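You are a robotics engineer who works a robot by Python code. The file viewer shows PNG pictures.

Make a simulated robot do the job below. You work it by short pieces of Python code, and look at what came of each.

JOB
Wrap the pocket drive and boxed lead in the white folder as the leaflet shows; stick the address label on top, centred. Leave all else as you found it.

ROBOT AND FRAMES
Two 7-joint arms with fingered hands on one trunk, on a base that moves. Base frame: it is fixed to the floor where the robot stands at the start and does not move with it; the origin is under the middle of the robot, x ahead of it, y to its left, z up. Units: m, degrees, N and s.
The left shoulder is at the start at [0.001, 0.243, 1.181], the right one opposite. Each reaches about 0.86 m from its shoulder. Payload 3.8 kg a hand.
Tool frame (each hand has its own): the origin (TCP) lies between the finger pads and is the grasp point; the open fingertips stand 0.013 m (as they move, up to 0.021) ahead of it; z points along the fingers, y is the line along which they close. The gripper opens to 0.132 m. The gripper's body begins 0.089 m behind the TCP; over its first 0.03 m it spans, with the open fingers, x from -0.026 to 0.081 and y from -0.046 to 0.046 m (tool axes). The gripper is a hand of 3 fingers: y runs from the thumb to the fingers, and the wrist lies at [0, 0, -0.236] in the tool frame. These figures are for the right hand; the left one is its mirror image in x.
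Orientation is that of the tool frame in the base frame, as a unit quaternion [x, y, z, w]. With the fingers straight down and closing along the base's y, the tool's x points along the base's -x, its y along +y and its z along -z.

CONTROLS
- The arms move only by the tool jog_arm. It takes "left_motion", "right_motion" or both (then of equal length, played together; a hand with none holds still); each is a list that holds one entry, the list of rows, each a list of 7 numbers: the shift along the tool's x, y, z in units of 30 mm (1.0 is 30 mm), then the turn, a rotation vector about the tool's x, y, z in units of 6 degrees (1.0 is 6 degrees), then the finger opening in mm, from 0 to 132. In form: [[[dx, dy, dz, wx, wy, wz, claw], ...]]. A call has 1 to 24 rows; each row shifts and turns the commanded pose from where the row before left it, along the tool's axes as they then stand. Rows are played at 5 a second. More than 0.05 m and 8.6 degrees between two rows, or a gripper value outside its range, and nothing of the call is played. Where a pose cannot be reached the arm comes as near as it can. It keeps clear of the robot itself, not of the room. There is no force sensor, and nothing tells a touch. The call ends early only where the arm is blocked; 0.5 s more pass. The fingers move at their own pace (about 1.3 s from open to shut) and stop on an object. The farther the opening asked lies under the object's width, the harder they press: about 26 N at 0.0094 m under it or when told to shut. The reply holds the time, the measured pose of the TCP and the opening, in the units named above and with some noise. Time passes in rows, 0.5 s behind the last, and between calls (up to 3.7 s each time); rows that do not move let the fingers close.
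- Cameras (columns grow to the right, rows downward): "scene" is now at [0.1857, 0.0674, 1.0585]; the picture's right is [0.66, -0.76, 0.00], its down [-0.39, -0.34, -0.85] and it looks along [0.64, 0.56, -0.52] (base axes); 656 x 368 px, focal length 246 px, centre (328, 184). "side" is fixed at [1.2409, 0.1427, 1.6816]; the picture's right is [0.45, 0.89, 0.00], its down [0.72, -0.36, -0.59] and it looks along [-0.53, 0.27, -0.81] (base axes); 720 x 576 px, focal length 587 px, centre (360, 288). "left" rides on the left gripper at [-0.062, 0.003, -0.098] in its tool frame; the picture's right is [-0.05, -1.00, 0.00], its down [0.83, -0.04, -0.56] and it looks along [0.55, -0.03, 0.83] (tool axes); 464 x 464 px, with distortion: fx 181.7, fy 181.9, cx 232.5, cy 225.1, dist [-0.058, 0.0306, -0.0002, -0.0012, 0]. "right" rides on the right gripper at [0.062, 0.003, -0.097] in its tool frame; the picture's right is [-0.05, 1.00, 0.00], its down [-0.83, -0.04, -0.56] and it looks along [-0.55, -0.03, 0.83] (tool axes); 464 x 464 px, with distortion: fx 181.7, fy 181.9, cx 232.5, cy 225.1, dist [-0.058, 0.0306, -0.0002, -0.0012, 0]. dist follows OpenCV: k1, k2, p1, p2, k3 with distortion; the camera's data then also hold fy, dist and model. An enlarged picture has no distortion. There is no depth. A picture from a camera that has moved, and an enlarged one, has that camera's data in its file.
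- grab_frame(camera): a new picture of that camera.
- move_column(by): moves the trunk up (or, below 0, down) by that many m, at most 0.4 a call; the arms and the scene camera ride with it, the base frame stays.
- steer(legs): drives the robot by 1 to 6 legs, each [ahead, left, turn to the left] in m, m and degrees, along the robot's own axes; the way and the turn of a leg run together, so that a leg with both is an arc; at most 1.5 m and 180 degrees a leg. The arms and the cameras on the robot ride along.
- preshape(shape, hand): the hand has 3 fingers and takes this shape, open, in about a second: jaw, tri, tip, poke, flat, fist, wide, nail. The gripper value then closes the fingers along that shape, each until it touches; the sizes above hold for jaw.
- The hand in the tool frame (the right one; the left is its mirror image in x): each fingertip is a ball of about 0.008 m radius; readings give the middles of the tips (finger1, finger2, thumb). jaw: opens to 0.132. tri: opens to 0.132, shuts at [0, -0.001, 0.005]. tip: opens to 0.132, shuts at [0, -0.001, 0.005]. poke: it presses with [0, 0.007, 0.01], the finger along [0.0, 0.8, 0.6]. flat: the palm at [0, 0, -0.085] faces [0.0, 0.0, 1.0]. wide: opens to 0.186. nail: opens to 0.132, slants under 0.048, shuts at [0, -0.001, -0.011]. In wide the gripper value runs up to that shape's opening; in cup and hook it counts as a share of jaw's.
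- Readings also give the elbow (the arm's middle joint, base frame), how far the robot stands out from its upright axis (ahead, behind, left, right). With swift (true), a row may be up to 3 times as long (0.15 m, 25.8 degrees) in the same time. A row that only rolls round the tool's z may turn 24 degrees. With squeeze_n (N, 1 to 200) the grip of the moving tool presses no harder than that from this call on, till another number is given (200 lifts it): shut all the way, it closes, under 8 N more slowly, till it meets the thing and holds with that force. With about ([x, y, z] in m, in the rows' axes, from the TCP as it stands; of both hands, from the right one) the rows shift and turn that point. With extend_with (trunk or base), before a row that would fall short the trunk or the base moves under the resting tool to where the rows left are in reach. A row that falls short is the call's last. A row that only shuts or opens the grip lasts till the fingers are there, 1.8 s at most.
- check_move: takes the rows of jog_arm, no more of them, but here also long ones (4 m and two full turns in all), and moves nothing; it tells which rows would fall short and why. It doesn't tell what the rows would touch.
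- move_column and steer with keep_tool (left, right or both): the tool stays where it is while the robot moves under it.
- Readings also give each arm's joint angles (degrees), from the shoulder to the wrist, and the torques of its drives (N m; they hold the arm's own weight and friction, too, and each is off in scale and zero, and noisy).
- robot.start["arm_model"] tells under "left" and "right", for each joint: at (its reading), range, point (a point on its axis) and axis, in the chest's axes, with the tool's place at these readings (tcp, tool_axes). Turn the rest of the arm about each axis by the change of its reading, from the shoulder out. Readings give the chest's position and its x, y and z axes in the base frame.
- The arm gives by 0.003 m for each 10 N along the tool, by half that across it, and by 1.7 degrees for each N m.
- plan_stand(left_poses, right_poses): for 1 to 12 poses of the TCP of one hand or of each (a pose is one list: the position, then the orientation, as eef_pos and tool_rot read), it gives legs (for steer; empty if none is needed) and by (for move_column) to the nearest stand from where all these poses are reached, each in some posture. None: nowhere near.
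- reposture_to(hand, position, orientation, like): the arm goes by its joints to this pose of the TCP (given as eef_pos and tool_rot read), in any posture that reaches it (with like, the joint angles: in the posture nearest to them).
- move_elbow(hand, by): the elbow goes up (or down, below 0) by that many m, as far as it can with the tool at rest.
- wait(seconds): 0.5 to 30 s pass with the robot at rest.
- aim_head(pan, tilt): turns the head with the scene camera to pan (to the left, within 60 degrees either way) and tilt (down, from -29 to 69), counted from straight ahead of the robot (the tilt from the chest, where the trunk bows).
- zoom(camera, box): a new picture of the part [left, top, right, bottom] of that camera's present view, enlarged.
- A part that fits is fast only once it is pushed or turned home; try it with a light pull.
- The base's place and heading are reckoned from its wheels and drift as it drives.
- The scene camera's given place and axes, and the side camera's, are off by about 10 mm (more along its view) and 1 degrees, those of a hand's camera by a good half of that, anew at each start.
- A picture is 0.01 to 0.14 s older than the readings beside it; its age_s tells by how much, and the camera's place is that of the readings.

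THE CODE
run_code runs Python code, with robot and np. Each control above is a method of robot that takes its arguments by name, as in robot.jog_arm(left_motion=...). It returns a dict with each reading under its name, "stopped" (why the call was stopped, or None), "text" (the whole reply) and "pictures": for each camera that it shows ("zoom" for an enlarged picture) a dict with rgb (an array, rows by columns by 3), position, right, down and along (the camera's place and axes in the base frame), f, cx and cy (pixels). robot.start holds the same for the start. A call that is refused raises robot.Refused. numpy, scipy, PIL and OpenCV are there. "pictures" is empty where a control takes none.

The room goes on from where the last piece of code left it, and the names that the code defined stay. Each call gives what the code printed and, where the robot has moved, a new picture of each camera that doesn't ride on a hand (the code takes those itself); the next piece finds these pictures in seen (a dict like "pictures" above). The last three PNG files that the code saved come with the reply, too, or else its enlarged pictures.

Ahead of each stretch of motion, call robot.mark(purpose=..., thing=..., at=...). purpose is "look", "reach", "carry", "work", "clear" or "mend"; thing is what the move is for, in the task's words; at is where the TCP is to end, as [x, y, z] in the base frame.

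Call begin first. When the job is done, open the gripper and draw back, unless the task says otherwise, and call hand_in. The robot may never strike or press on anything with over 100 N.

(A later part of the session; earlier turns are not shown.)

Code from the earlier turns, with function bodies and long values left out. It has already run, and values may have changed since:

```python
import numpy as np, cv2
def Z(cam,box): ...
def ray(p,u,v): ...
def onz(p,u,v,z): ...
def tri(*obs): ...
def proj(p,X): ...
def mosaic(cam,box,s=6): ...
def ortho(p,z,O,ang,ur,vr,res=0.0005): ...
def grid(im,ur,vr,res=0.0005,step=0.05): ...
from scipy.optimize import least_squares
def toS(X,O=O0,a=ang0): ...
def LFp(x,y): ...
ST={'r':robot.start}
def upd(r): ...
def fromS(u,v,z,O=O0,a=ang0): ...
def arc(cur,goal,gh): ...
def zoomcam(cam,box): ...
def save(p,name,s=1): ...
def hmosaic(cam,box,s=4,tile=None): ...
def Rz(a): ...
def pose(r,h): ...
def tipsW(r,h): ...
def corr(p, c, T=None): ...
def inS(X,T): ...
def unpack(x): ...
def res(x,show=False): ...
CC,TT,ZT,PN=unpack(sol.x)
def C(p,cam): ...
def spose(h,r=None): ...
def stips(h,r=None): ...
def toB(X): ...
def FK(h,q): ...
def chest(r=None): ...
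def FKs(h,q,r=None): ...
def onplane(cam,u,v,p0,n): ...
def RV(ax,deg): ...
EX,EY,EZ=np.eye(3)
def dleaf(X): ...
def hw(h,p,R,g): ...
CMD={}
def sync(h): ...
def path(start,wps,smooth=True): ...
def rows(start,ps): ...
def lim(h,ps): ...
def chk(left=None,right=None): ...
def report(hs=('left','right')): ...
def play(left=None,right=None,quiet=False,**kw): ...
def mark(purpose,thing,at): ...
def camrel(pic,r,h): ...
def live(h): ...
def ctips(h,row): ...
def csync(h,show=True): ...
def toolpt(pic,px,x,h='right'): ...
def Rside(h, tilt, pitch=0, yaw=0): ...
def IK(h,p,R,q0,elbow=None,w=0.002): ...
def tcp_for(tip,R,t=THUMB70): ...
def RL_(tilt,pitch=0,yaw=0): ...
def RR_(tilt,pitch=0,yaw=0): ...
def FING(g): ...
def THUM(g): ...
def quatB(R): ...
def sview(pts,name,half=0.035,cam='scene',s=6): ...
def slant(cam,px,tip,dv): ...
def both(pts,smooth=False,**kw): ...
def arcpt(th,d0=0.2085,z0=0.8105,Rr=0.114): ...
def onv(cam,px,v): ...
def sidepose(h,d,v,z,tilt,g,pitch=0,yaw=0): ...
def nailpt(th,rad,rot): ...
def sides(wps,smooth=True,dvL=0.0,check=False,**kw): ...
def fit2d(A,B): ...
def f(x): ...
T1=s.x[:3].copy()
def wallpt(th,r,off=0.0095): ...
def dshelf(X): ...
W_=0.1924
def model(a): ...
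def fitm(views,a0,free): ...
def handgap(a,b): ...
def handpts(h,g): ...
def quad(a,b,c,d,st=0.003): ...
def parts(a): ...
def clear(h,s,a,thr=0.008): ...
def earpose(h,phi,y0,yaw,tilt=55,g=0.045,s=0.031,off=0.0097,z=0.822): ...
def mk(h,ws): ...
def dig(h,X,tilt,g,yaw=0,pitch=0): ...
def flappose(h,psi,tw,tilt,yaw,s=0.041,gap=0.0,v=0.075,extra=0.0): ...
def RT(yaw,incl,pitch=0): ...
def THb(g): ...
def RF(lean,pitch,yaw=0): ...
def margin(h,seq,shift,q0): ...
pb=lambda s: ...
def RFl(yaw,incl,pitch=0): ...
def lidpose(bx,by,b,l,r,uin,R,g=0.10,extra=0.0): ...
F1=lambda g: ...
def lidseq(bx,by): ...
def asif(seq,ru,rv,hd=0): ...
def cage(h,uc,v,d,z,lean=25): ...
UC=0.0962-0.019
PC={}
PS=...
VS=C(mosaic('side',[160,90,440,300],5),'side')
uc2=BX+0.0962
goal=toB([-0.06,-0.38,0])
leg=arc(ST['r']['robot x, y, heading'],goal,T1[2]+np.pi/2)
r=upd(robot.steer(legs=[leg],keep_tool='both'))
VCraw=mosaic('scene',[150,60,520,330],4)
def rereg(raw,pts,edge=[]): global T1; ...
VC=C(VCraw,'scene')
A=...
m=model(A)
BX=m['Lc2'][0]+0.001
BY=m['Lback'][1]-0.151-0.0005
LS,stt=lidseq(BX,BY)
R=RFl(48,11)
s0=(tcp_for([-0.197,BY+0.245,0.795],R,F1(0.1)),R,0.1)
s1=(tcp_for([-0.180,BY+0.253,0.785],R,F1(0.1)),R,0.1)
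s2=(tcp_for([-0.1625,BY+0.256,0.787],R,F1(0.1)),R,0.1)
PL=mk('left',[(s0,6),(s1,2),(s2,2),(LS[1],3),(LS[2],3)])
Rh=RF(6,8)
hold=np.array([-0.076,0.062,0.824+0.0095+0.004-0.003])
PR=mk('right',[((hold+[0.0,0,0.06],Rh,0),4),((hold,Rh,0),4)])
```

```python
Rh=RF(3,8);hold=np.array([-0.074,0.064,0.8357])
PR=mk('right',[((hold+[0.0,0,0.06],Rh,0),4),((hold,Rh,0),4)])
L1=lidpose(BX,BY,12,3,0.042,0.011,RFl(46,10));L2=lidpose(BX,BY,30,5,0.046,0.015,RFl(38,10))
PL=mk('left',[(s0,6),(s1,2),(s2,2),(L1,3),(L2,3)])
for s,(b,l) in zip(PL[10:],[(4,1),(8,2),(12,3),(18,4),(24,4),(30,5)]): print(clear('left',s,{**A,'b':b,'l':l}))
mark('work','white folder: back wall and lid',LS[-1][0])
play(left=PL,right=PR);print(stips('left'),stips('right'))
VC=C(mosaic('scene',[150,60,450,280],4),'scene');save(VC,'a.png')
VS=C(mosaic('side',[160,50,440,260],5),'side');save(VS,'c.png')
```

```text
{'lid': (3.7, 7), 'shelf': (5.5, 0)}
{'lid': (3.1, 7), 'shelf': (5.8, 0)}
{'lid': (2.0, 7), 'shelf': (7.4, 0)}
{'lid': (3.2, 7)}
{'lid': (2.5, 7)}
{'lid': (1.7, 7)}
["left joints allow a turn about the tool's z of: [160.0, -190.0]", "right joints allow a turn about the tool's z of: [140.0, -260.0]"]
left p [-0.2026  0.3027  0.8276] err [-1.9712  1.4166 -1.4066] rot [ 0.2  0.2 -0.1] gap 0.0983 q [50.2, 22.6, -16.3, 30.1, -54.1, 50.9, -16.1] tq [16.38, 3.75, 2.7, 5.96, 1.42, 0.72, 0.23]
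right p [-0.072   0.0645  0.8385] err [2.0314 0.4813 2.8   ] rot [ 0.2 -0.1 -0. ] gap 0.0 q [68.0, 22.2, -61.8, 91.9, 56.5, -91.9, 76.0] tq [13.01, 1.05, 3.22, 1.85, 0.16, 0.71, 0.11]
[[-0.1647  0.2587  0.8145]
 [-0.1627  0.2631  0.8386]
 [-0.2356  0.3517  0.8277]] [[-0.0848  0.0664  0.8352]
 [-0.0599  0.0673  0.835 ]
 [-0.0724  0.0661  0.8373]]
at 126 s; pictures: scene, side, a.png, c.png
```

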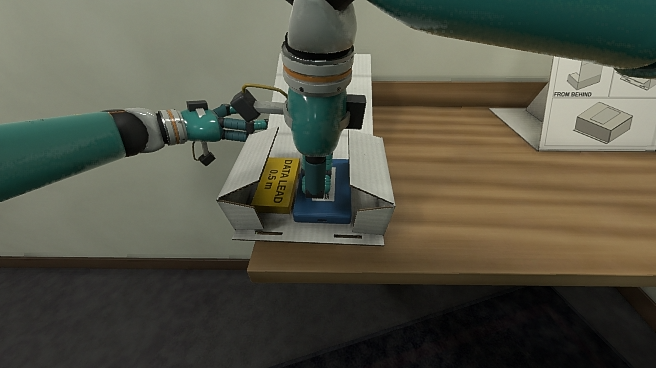

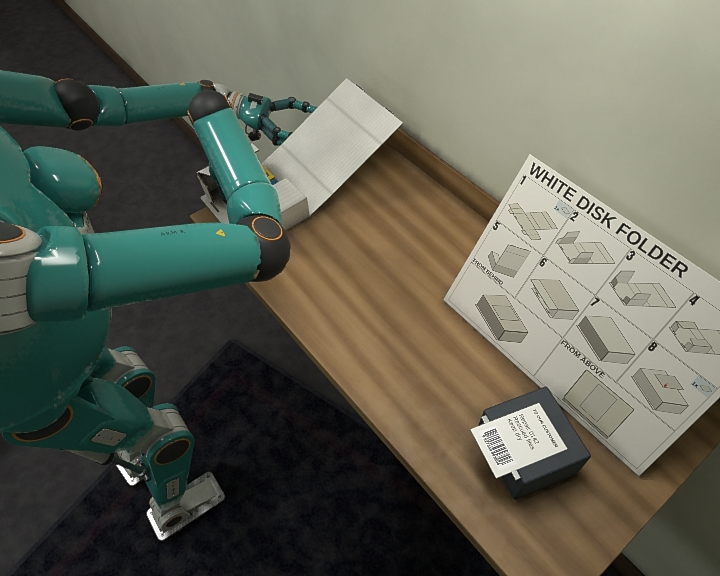

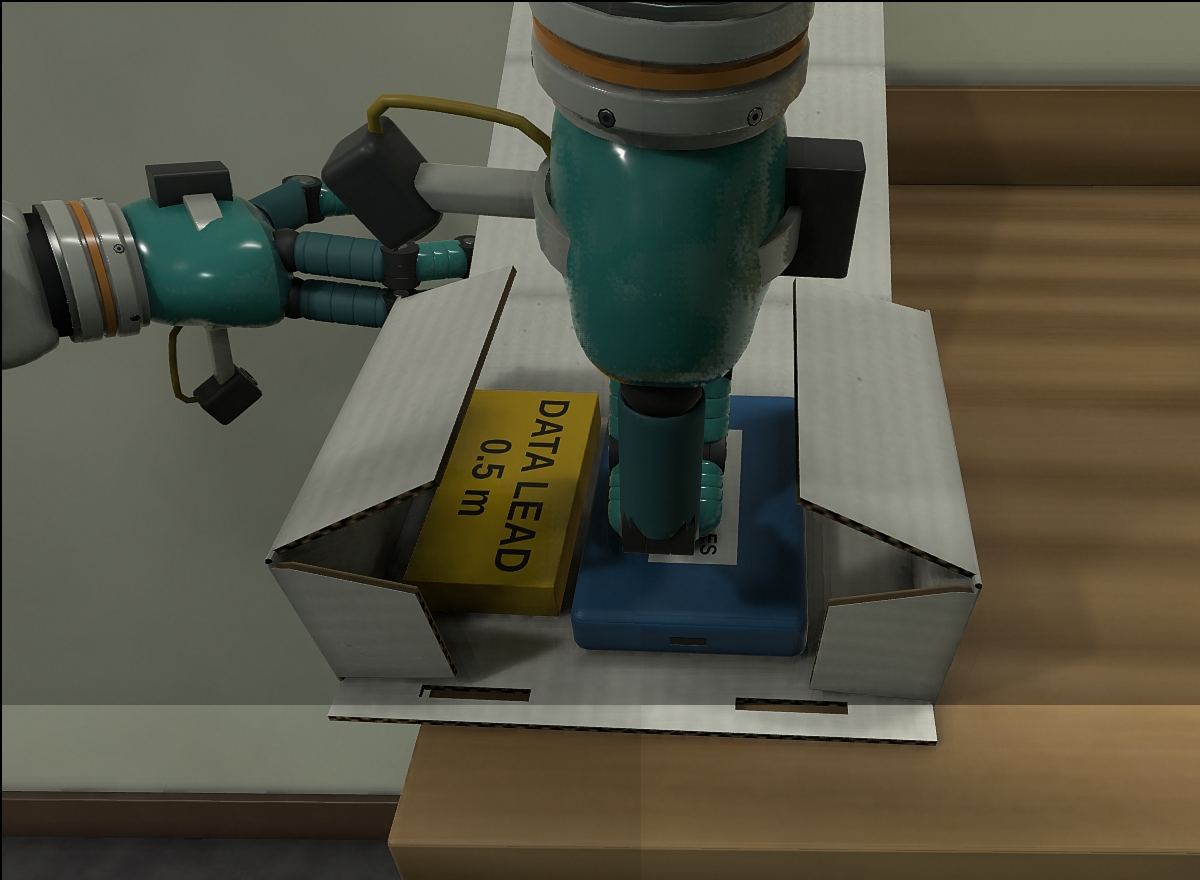

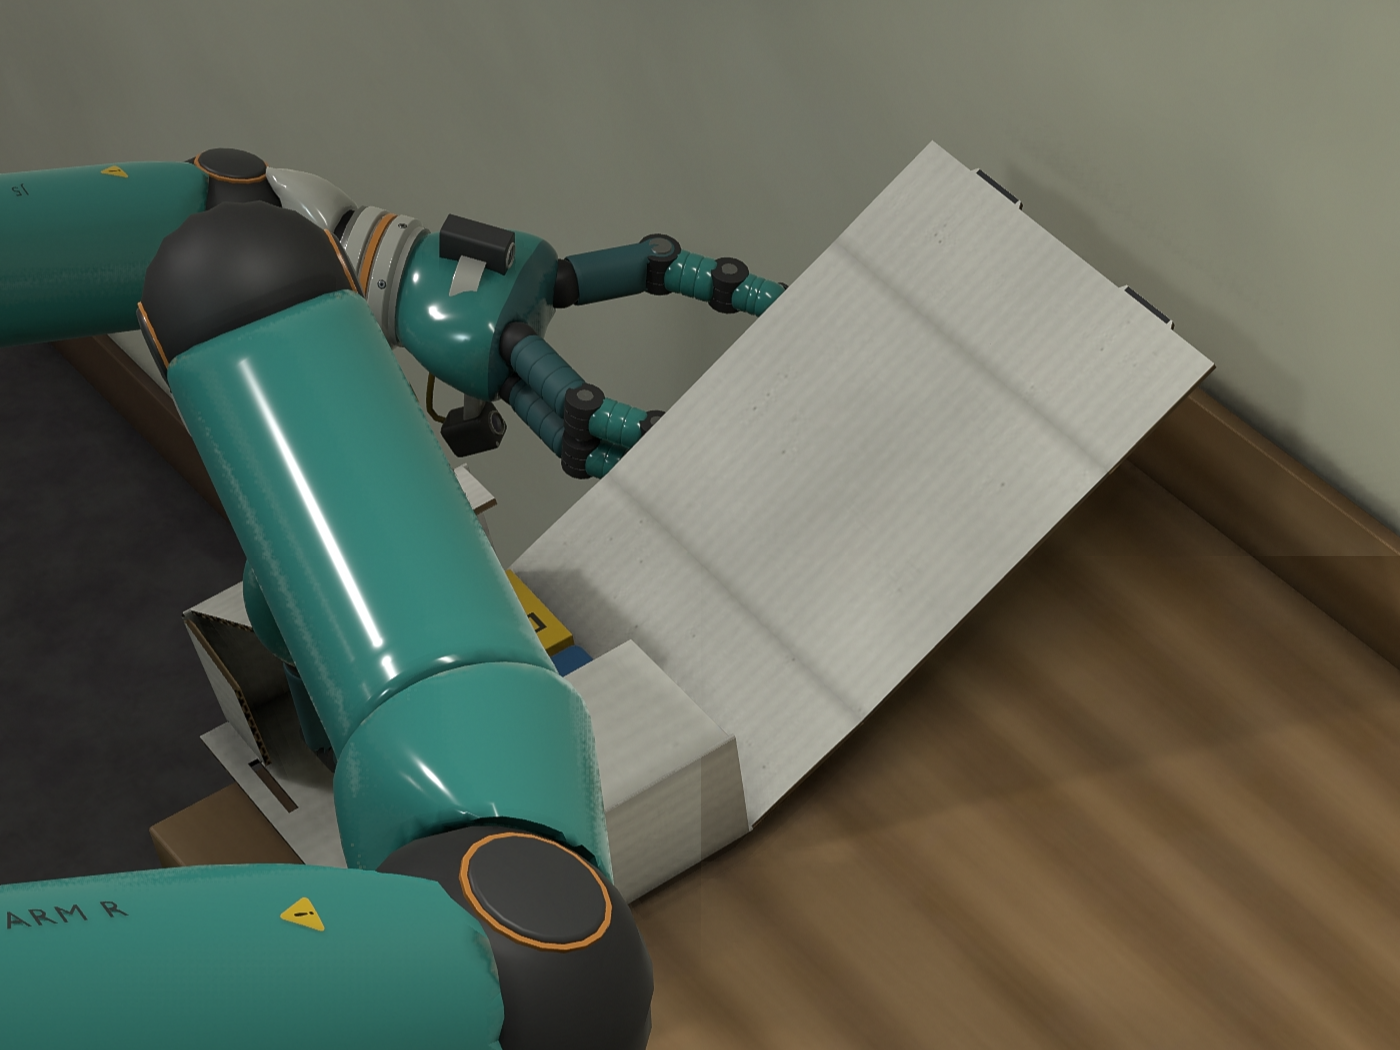

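```python
print(A, BX, BY)
report()
```

```text
{'x': np.float64(-0.17764439351995076), 'y': np.float64(0.001681091756025057), 'yaw': np.float64(-0.902432388657237), 'wL': np.float64(84.91752056980697), 'wR': np.float64(86.33074876822938), 'eL': np.float64(87.86540083326952), 'eR': np.float64(90.23817746454174), 'fL': np.float64(71.59844159848612), 'fR': np.float64(72.89689657836882)} -0.17444324395947375 0.002686792494549756
left p [-0.2026  0.3027  0.8276] err [-1.9712  1.4166 -1.4066] rot [ 0.2  0.2 -0.1] gap 0.0983 q [50.2, 22.6, -16.3, 30.1, -54.1, 50.9, -16.1] tq [16.38, 3.75, 2.7, 5.96, 1.42, 0.72, 0.23]
right p [-0.072   0.0645  0.8385] err [2.0314 0.4813 2.8   ] rot [ 0.2 -0.1 -0. ] gap 0.0 q [68.0, 22.2, -61.8, 91.9, 56.5, -91.9, 76.0] tq [13.01, 1.05, 3.22, 1.85, 0.16, 0.71, 0.11]
at 126 s; pictures: none, as the robot has not moved
```

```python
ps=robot.grab_frame(camera='side')['pictures']['side']; save(ps,'a.png',1.5)
pc=robot.grab_frame(camera='scene')['pictures']['scene']; save(pc,'b.png',2)
cs=C(ps,'side'); print(proj(cs,np.array([BX+0.1,0.15,0.82])), cs['position'], C(pc,'scene')['position'])
```

```text
[283.1675 188.1161] [ 0.7328 -0.2881  1.6833] [-0.0542 -0.1834  1.0606]
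at 126 s; pictures: a.png, b.png
```

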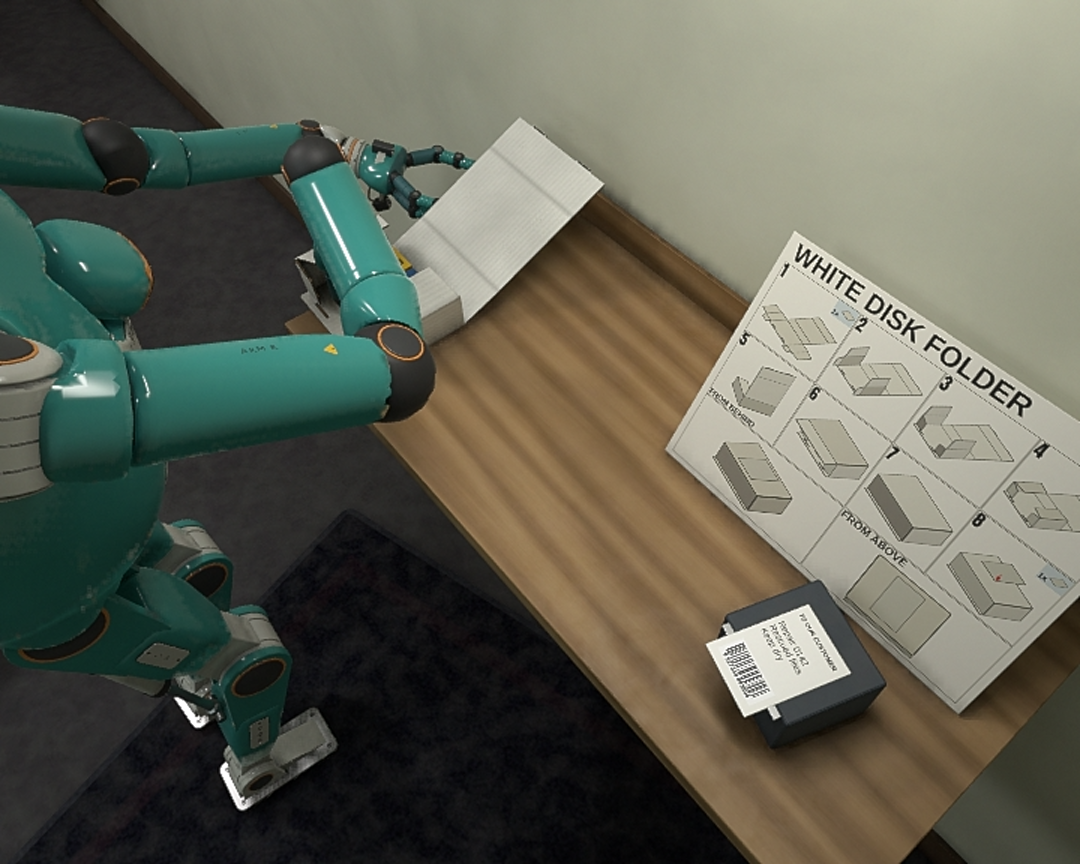

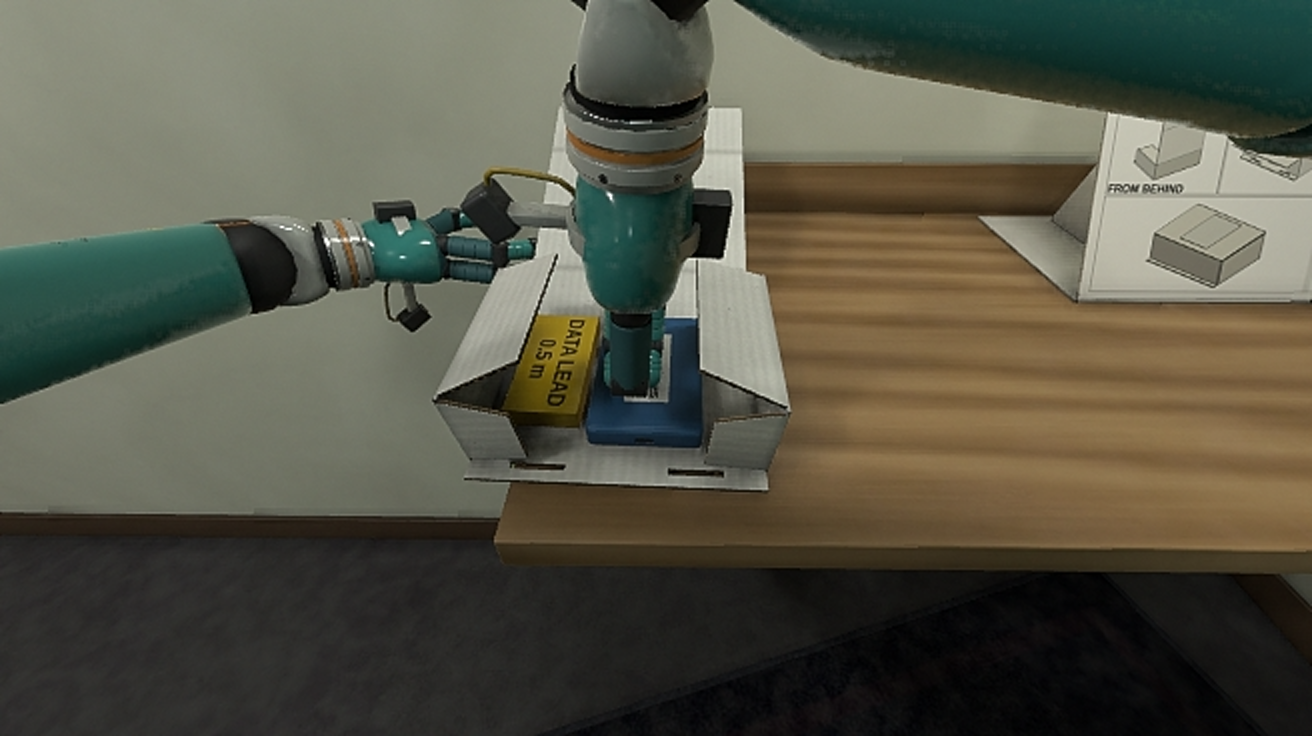

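```python
LS,stt=lidseq(BX,BY)
for s,(b,l) in zip(LS,stt):
    a={**A,'b':b,'l':l}
    m=model(a)
    print(b,l,s[0].round(4),'f1',(s[0]+s[1]@F1(s[2])).round(3),'th',(s[0]+s[1]@THb(s[2])).round(3),clear('left',s,a),'| R:',clear('right',CMD['right'],a,0.02),'hg',round(handgap(s,CMD['right']),3),'end',m['Lend'].round(3))
print(CMD)
```

```text
0 0 [-0.2085  0.291   0.7783] f1 [-0.16   0.258  0.789] th [-0.249  0.333  0.778] {'back': (6.2, 9), 'lid': (-1.6, 7), 'shelf': (3.1, 0)} | R: {'flapR': (14.7, 29), 'base': (17.9, 36), 'lead': (18.9, 0), 'drive': (-2.5, 36)} hg 0.156 end [-0.172  0.419  0.804]
12 3 [-0.205   0.2968  0.7938] f1 [-0.158  0.262  0.805] th [-0.245  0.34   0.793] {'lid': (1.9, 8), 'shelf': (1.9, 0)} | R: {'flapR': (14.7, 29), 'base': (17.9, 36), 'lead': (18.9, 0), 'drive': (-2.5, 36)} hg 0.156 end [-0.172  0.411  0.869]
30 5 [-0.1917  0.3041  0.825 ] f1 [-0.15   0.263  0.836] th [-0.225  0.353  0.824] {'lid': (1.5, 9), 'shelf': (3.9, 18)} | R: {'flapR': (14.7, 29), 'base': (17.9, 36), 'lead': (18.9, 0), 'drive': (-2.5, 36)} hg 0.151 end [-0.173  0.373  0.951]
55 7 [-0.1768  0.2937  0.8818] f1 [-0.144  0.245  0.892] th [-0.199  0.348  0.881] {'lid': (1.4, 9)} | R: {'flapR': (14.7, 29), 'base': (17.9, 36), 'lead': (18.9, 0), 'drive': (-2.5, 36)} hg 0.133 end [-0.174  0.284  1.033]
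78 9 [-0.1606  0.2475  0.9334] f1 [-0.136  0.194  0.942] th [-0.172  0.305  0.932] {'lid': (1.3, 10)} | R: {'flapR': (14.7, 29), 'base': (17.9, 36), 'lead': (18.9, 0), 'drive': (-2.5, 36)} hg 0.096 end [-0.176  0.177  1.066]
90 12 [-0.1497  0.2076  0.9606] f1 [-0.128  0.152  0.967] th [-0.157  0.266  0.958] {'lid': (2.2, 23)} | R: {'flapR': (14.7, 29), 'base': (17.9, 36), 'lead': (18.9, 0), 'drive': (-2.5, 36)} hg 0.069 end [-0.177  0.111  1.063]
90 32 [-0.123   0.1653  0.9692] f1 [-0.104  0.109  0.973] th [-0.127  0.224  0.966] {'lid': (2.6, 18)} | R: {'flapR': (14.7, 29), 'base': (17.9, 36), 'lid': (-8.0, 59), 'front': (-32.4, 62), 'lead': (18.9, 0), 'drive': (-2.5, 36)} hg 0.023 end [-0.178  0.046  1.036]
90 55 [-0.1054  0.1357  0.9362] f1 [-0.089  0.079  0.941] th [-0.107  0.194  0.929] {'lid': (2.5, 18)} | R: {'flapR': (14.7, 29), 'base': (17.9, 36), 'lid': (-20.2, 54), 'front': (-22.3, 54), 'lead': (18.9, 0), 'drive': (-2.5, 36)} hg -0.011 end [-0.179 -0.012  0.98 ]
90 75 [-0.0954  0.1238  0.8979] f1 [-0.082  0.066  0.906] th [-0.094  0.181  0.885] {'lid': (2.2, 18)} | R: {'flapR': (14.7, 29), 'base': (17.9, 36), 'lid': (-10.6, 29), 'front': (-7.9, 51), 'lead': (18.9, 0), 'drive': (-2.5, 36)} hg -0.012 end [-0.18  -0.041  0.916]
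90 88 [-0.0923  0.1162  0.8725] f1 [-0.079  0.059  0.884] th [-0.091  0.172  0.856] {'lid': (2.0, 18)} | R: {'flapR': (14.7, 29), 'base': (17.9, 36), 'lid': (-10.7, 46), 'front': (-4.8, 47), 'lead': (18.9, 0), 'drive': (-2.5, 36)} hg -0.011 end [-0.18  -0.048  0.871]
{'left': (array([-0.2007,  0.3013,  0.829 ]), array([[ 0.1368,  0.6157,  0.776 ],
       [ 0.1069, -0.788 ,  0.6063],
       [ 0.9848,  0.    , -0.1736]]), np.float64(0.1)), 'right': (array([-0.074 ,  0.064 ,  0.8357]), array([[-0.9986,  0.0073, -0.0518],
       [-0.    ,  0.9903,  0.1392],
       [ 0.0523,  0.139 , -0.9889]]), np.float64(0.0))}
at 126 s; pictures: none, as the robot has not moved
```

```python
mark('work','white folder: back wall and lid',LS[4][0])
Lp=mk('left',[(LS[3],5),(LS[4],5)])
hold2=(CMD['right'][0]+np.array([0,0,-0.0015]),CMD['right'][1],0.0)
Rp=mk('right',[(hold2,2),(hold2,8)])
print(lim('left',Lp))
r=play(left=Lp,right=Rp)
ps=mosaic('side',[170,40,420,260],4); save(ps,'a.png')
pc=mosaic('scene',[170,0,460,290],3); save(pc,'b.png')
pl=robot.grab_frame(camera='left')['pictures']['left']; save(pl,'c.png',2)
```

```text
(np.float64(0.0166), np.float64(2.97), 10)
["left joints allow a turn about the tool's z of: [190.0, -200.0]", "right joints allow a turn about the tool's z of: [140.0, -260.0]"]
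left p [-0.1624  0.2455  0.9333] err [-1.7869 -2.0664 -0.0808] rot [-0.2  0.3  0.1] gap 0.1004 q [56.6, 37.7, -32.9, 56.3, -64.4, 62.0, 15.2] tq [15.22, 5.5, 4.35, 3.52, 0.82, 0.02, -0.06]
right p [-0.073   0.0633  0.8358] err [ 1.0297 -0.7215  1.6   ] rot [ 0.2 -0.  -0. ] gap 0.0 q [67.6, 22.2, -62.0, 91.8, 56.4, -91.4, 75.9] tq [15.67, 1.85, 3.67, 1.19, -0.24, -0.03, 0.06]
at 132 s; pictures: scene, side, a.png, b.png, c.png
```

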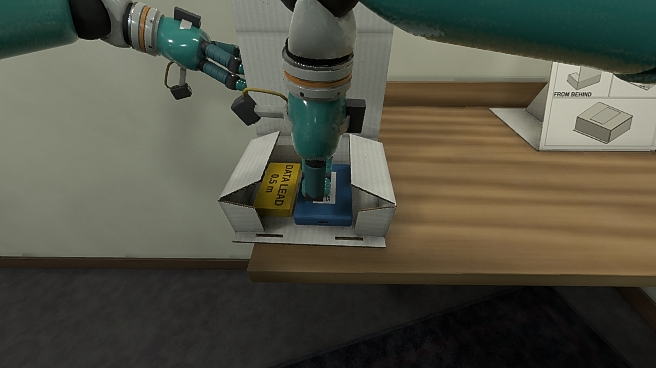

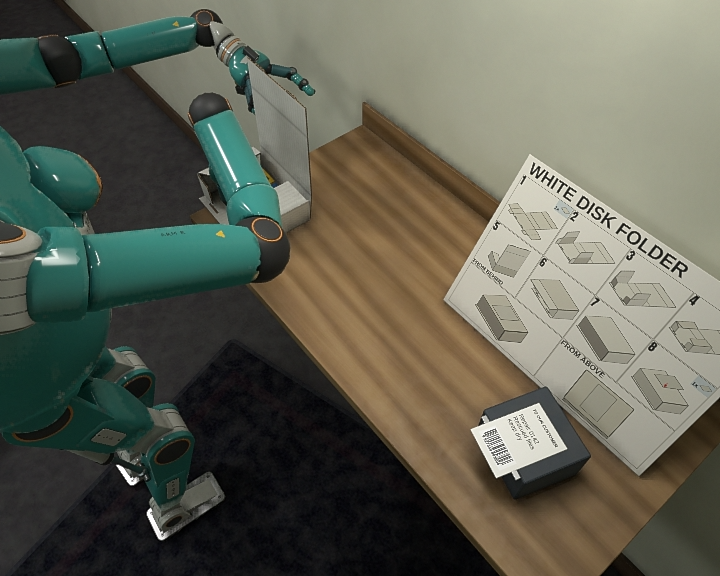

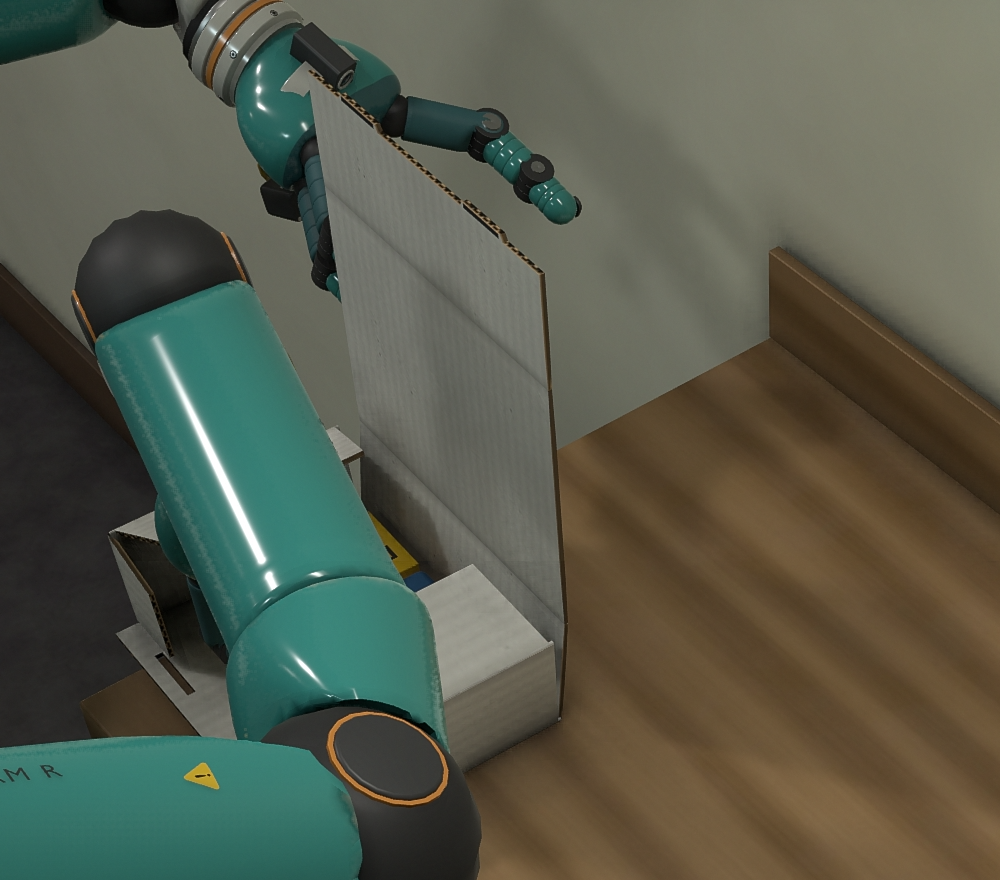

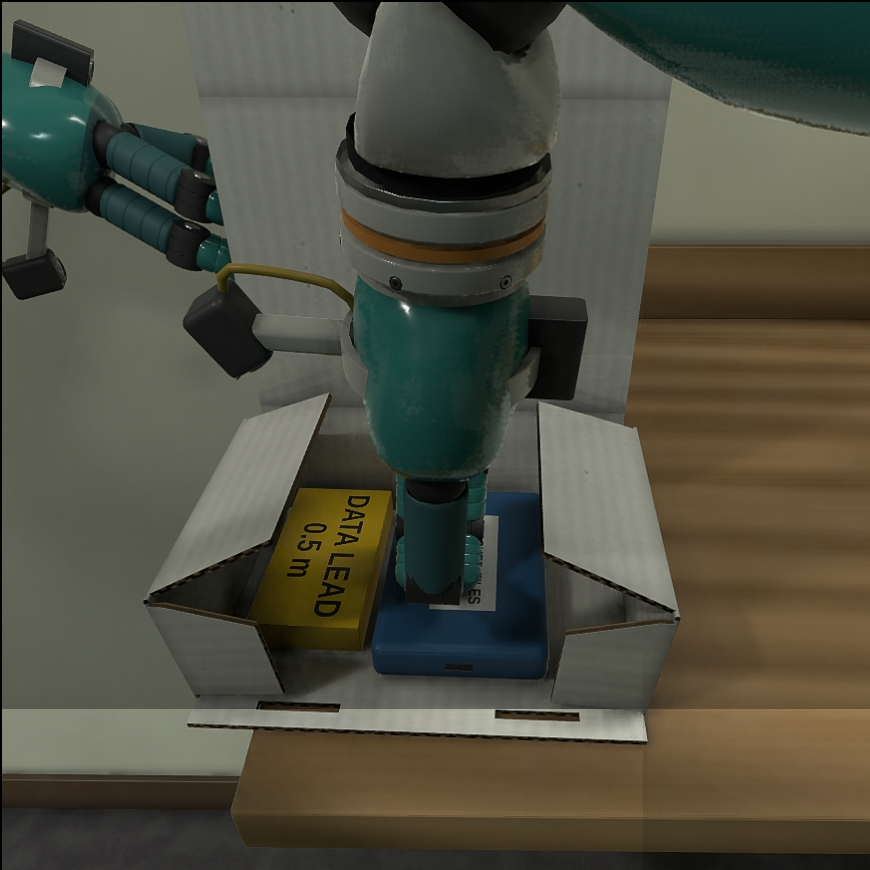

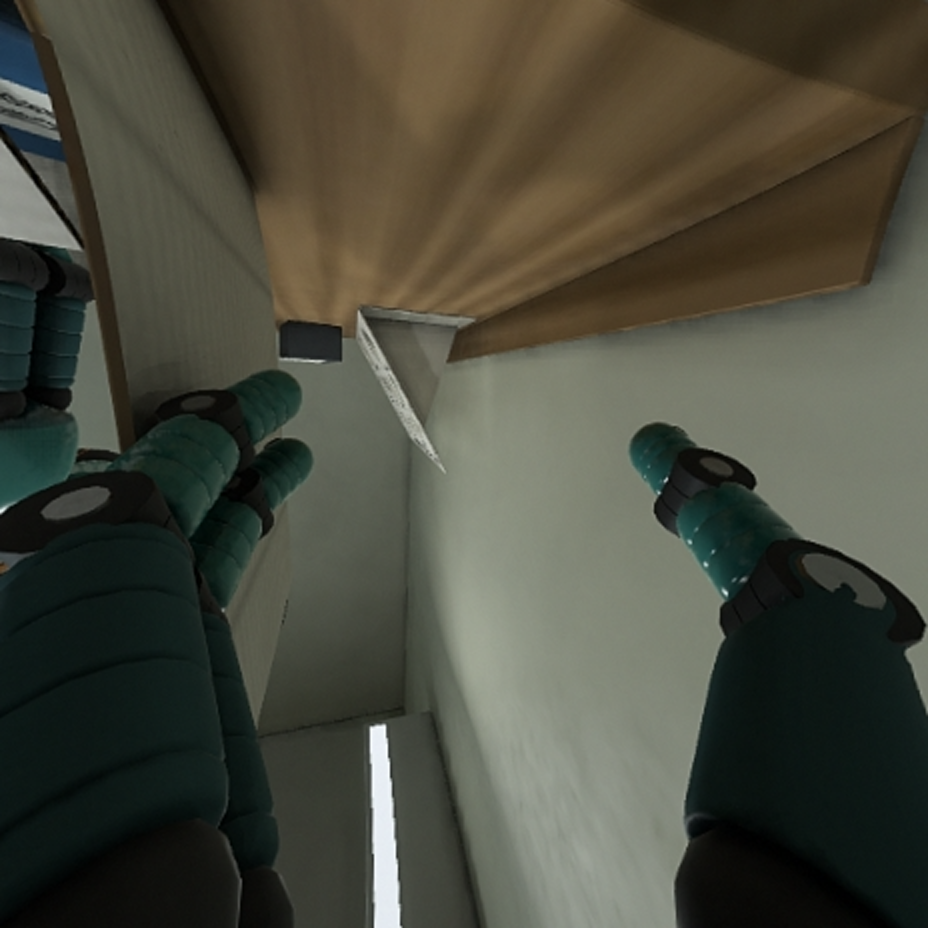

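```python
cs=C(ps,'side');cc=C(pc,'scene')
vs=dict(Rend=(541,272),Lend=(310,72),Rc3=(549,388),Lc3=(330,195),Rc2=(564,625),Rback=(559,717),Llip=(117,634),Lwall_f=(109,533),Rwall_b=(553,643),Rflap_b=(473,566))
vc=dict(Llip=(188,724),Rlip=(647,741),Lwall_f=(146,600),Rwall_f=(678,620),Lflap_b=(330,395),Rflap_b=(539,403),Lwall_b=(245,420),Rwall_b=(636,428),Lc3=(202,97),Rc3=(670,99))
A2=fitm([(cs,vs),(cc,vc)],{**A,'b':78,'l':9,'t':0},['x','y','z','yaw','pitch','roll','wL','wR','fL','fR','b','l','t'])
m=model(A2)
for c,px in ((cs,vs),(cc,vc)): print({k:(proj(c,m[k])-v).round(1) for k,v in px.items()})
A2=fitm([(cs,vs),(cc,vc)],{**A,'b':78,'l':9,'t':0},['x','y','yaw','wL','wR','fL','fR','b','l','t'])
print(clear('left',spose('left')+(0.1,),A2))
```

```text
{'x': -0.1745, 'y': 0.0003, 'yaw': -2.2, 'wL': 82.5, 'wR': 85.1, 'eL': 87.9, 'eR': 90.2, 'fL': 72.8, 'fR': 72.8, 'b': 80.6, 'l': 7.6, 't': 0.5, 'z': -0.0002, 'pitch': -0.3, 'roll': -0.3} max res 8.1
{'Rend': array([-0.4,  1. ]), 'Lend': array([ 0.4, -1.3]), 'Rc3': array([0.3, 2.2]), 'Lc3': array([-1.9, -8.1]), 'Rc2': array([ 0.5, -0.4]), 'Rback': array([-0.4,  2.2]), 'Llip': array([0.6, 0.3]), 'Lwall_f': array([0.6, 0.8]), 'Rwall_b': array([-1.6, -0.3]), 'Rflap_b': array([1.3, 0.6])}
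{'Llip': array([ 0.6, -1.2]), 'Rlip': array([1.5, 0.1]), 'Lwall_f': array([-0.6,  1.2]), 'Rwall_f': array([-0.8, -1.9]), 'Lflap_b': array([-1. ,  0.6]), 'Rflap_b': array([1.7, 0.6]), 'Lwall_b': array([1.5, 0.9]), 'Rwall_b': array([-0.6,  1. ]), 'Lc3': array([-0.7,  1.1]), 'Rc3': array([-0.1,  0.3])}
{'x': -0.1747, 'y': 0.0005, 'yaw': -2.1, 'wL': 82.6, 'wR': 85.1, 'eL': 87.9, 'eR': 90.2, 'fL': 73.2, 'fR': 73.0, 'b': 80.2, 'l': 8.0, 't': 0.3} max res 9.0
{'lid': (4.1, 9)}
at 132 s; pictures: none, as the robot has not moved
```

```python
def inA(s,a):
    Rr=RV(EZ,a.get('yaw',0));c=np.array([W_/2,0.075,0]);return (Rr@(np.asarray(s[0])-c)+c+np.array([a['x'],a['y'],0]),Rr@s[1],s[2])
A=A2
Rh=CMD['right'][1]
tip0=np.array([0,0.002,0.005]); c0=CMD['right'][0]+Rh@tip0
def rollpose(pitch,dz=-0.0015):
    R=RF(3,pitch);return (c0+np.array([0,-0.008*np.radians(pitch-8),dz])-R@tip0,R,0.0)
keys=[(90,12,0.088,0.052,RFl(12,38)),(91,25,0.09,0.07,RFl(8,48)),(91,38,0.09,0.085,RFl(6,56)),(91,55,0.087,0.088,RFl(4,64,-4)),(91,73,0.084,0.09,RFl(2,71,-9)),(90,87,0.082,0.092,RFl(2,75,-13))]
LK=[inA(lidpose(0,0,b,l,r,uin,R),A) for b,l,r,uin,R in keys]
RK=[rollpose(p) for p in (18,30,42)]
for i,(k,s) in enumerate(zip(keys,LK)):
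    a={**A,'b':k[0],'l':k[1]}
    print(k[:2],s[0].round(4),'f1',(s[0]+s[1]@F1(s[2])).round(3),'th',(s[0]+s[1]@THb(s[2])).round(3),clear('left',s,a))
    if i<3: print('   R',clear('right',RK[i],a,0.03),round(handgap(s,RK[i]),3), 'wrist',(RK[i][0]+RK[i][1]@[0,0,-0.236]).round(3))
Lp=mk('left',[(LK[0],4),(LK[1],3),(LK[2],3)]);Rp=mk('right',[(RK[0],4),(RK[1],3),(RK[2],3)])
print(lim('left',Lp),lim('right',Rp));chk(left=Lp,right=Rp)
print(handpts('right',0).round(3))
```

```text
(90, 12) [-0.1409  0.2105  0.9491] f1 [-0.12   0.155  0.955] th [-0.148  0.269  0.947] {'lid': (2.4, 23)}
   R {'flapR': (19.2, 29), 'base': (13.2, 36), 'lead': (15.4, 0), 'drive': (-6.7, 36), 'shelf': (15.6, 36)} 0.076 wrist [-0.062 -0.011  1.056]
(91, 25) [-0.1209  0.1852  0.9498] f1 [-0.103  0.129  0.954] th [-0.124  0.244  0.947] {'lid': (2.4, 18)}
   R {'flapR': (19.0, 29), 'base': (11.3, 36), 'lead': (16.0, 0), 'drive': (-7.2, 37), 'shelf': (13.7, 36)} 0.06 wrist [-0.063 -0.059  1.035]
(91, 38) [-0.1051  0.1664  0.9447] f1 [-0.088  0.109  0.947] th [-0.107  0.225  0.942] {'lid': (2.2, 18)}
   R {'flapR': (18.6, 29), 'base': (9.6, 36), 'lead': (16.5, 0), 'drive': (-8.3, 39), 'shelf': (12.1, 36)} 0.049 wrist [-0.065 -0.101  1.006]
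(91, 55) [-0.1011  0.1468  0.925 ] f1 [-0.086  0.089  0.93 ] th [-0.101  0.205  0.918] {'lid': (2.2, 18)}
(91, 73) [-0.0976  0.1321  0.8967] f1 [-0.085  0.075  0.905] th [-0.096  0.189  0.884] {'lid': (1.9, 18)}
(90, 87) [-0.0957  0.1275  0.8736] f1 [-0.083  0.071  0.885] th [-0.095  0.184  0.857] {'lid': (1.8, 18)}
(np.float64(0.0119), np.float64(3.72), 10) (np.float64(0.0009), np.float64(4.0), 10)
every row is in reach
left fingertips at the last pose, as now bent (base frame): [[0.334, 0.342, 0.933], [0.353, 0.347, 0.947], [0.308, 0.456, 0.941]]
right fingertips at the last pose, as now bent (base frame): [[0.366, 0.301, 0.83], [0.389, 0.306, 0.829], [0.378, 0.301, 0.83]]
[[ 0.012  0.008  0.005  0.008]
 [ 0.012  0.012  0.002  0.009]
 [ 0.012  0.015 -0.     0.009]
 [ 0.012  0.019 -0.003  0.01 ]
 [ 0.012  0.022 -0.005  0.01 ]
 [ 0.012  0.026 -0.008  0.01 ]
 [ 0.012  0.026 -0.008  0.01 ]
 [ 0.012  0.029 -0.014  0.011]
 [ 0.012  0.032 -0.021  0.011]
 [ 0.012  0.036 -0.027  0.012]
 [ 0.012  0.039 -0.034  0.012]
 [ 0.012  0.042 -0.04   0.012]
 [ 0.012  0.042 -0.04   0.012]
 [ 0.012  0.04  -0.05   0.012]
 [ 0.012  0.037 -0.06   0.012]
 [ 0.012  0.035 -0.07   0.013]
 [ 0.012  0.032 -0.08   0.013]
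 [ 0.012  0.03  -0.09   0.013]
 [-0.012  0.008  0.005  0.008]
 [-0.012  0.012  0.002  0.009]
 [-0.012  0.015 -0.     0.009]
 [-0.012  0.019 -0.003  0.01 ]
 [-0.012  0.022 -0.005  0.01 ]
 [-0.012  0.026 -0.008  0.01 ]
 [-0.012  0.026 -0.008  0.01 ]
 [-0.012  0.029 -0.014  0.011]
 [-0.012  0.032 -0.021  0.011]
 [-0.012  0.036 -0.027  0.012]
 [-0.012  0.039 -0.034  0.012]
 [-0.012  0.042 -0.04   0.012]
 [-0.012  0.042 -0.04   0.012]
 [-0.012  0.04  -0.05   0.012]
 [-0.012  0.037 -0.06   0.012]
 [-0.012  0.035 -0.07   0.013]
 [-0.012  0.032 -0.08   0.013]
 [-0.012  0.03  -0.09   0.013]
 [ 0.    -0.008  0.005  0.008]
 [ 0.    -0.011  0.001  0.009]
 [ 0.    -0.013 -0.003  0.009]
 [ 0.    -0.016 -0.006  0.01 ]
 [ 0.    -0.018 -0.01   0.01 ]
 [ 0.    -0.021 -0.014  0.01 ]
 [ 0.    -0.021 -0.014  0.01 ]
 [ 0.    -0.025 -0.02   0.011]
 [ 0.    -0.029 -0.026  0.011]
 [ 0.    -0.032 -0.031  0.012]
 [ 0.    -0.036 -0.037  0.012]
 [ 0.    -0.04  -0.043  0.012]
 [ 0.    -0.04  -0.043  0.012]
 [ 0.    -0.038 -0.052  0.012]
 [ 0.    -0.036 -0.062  0.012]
 [ 0.    -0.034 -0.071  0.013]
 [ 0.    -0.032 -0.081  0.013]
 [ 0.    -0.03  -0.09   0.013]
 [ 0.    -0.02  -0.112  0.028]
 [ 0.    -0.014 -0.135  0.03 ]
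 [ 0.     0.    -0.112  0.028]
 [ 0.     0.    -0.135  0.03 ]
 [ 0.     0.02  -0.112  0.028]
 [ 0.     0.014 -0.135  0.03 ]
 [ 0.     0.    -0.16   0.037]
 [ 0.     0.    -0.179  0.039]
 [ 0.     0.    -0.198  0.041]
 [ 0.     0.    -0.217  0.044]
 [ 0.     0.    -0.236  0.046]
 [ 0.03   0.    -0.112  0.01 ]
 [ 0.049  0.    -0.11   0.014]
 [ 0.068  0.    -0.108  0.018]
 [-0.036 -0.02  -0.115  0.014]
 [-0.036  0.    -0.115  0.014]
 [-0.036  0.02  -0.115  0.014]]
at 134 s; pictures: scene, side
```

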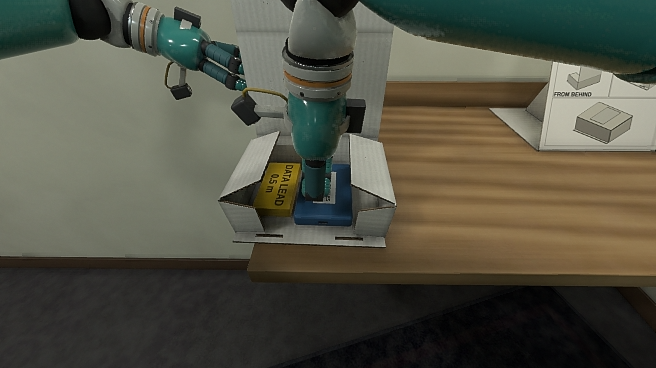

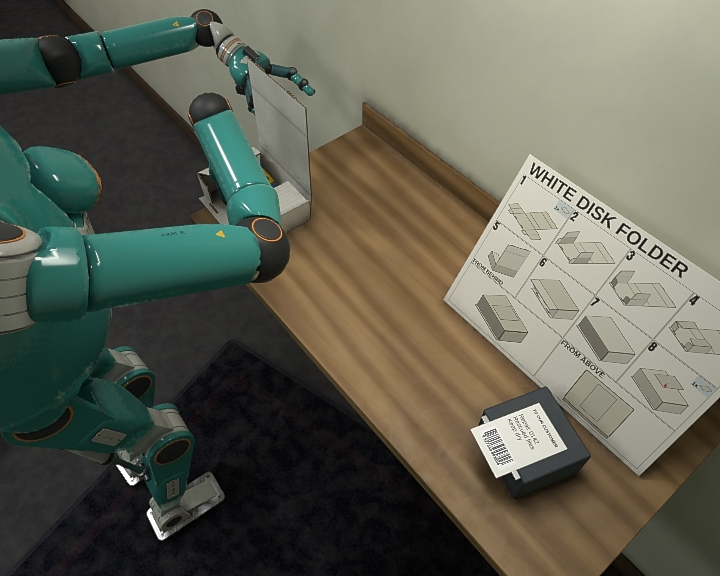

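```python
print(np.array(ST['r']['right_fingertips']))
mark('work','white folder: back wall and lid',LK[2][0])
r=play(left=Lp[:7],right=Rp[:7])
ps=mosaic('side',[170,40,420,260],4); save(ps,'a.png')
pc=mosaic('scene',[170,0,460,290],3); save(pc,'b.png')
pl=robot.grab_frame(camera='left')['pictures']['left']; pr=robot.grab_frame(camera='right')['pictures']['right']; save(np.hstack([pl['rgb'],pr['rgb']]),'c.png',1.6)
```

```text
[[ 0.0126  0.0013  0.0042]
 [-0.0122  0.0024  0.0033]
 [ 0.0004  0.0014  0.0014]]
["left joints allow a turn about the tool's z of: [210.0, -130.0]", "right joints allow a turn about the tool's z of: [130.0, -340.0]"]
left p [-0.1209  0.1844  0.9481] err [-0.0513 -0.8692 -1.7405] rot [-0.2  0.1 -0.1] gap 0.0984 q [66.5, 43.2, -46.7, 74.6, -79.6, 68.9, 39.6] tq [15.11, 4.25, 5.2, 2.67, 0.84, 0.1, 0.06]
right p [-0.0746  0.0594  0.8338] err [-0.5193  0.0748  2.441 ] rot [ 0.2 -0.1  0. ] gap 0.0 q [64.8, 23.9, -72.0, 106.8, 31.2, -91.2, 91.2] tq [12.75, 1.53, 3.01, 1.12, -0.04, 0.21, 0.1]
at 136 s; pictures: scene, side, a.png, b.png, c.png
```

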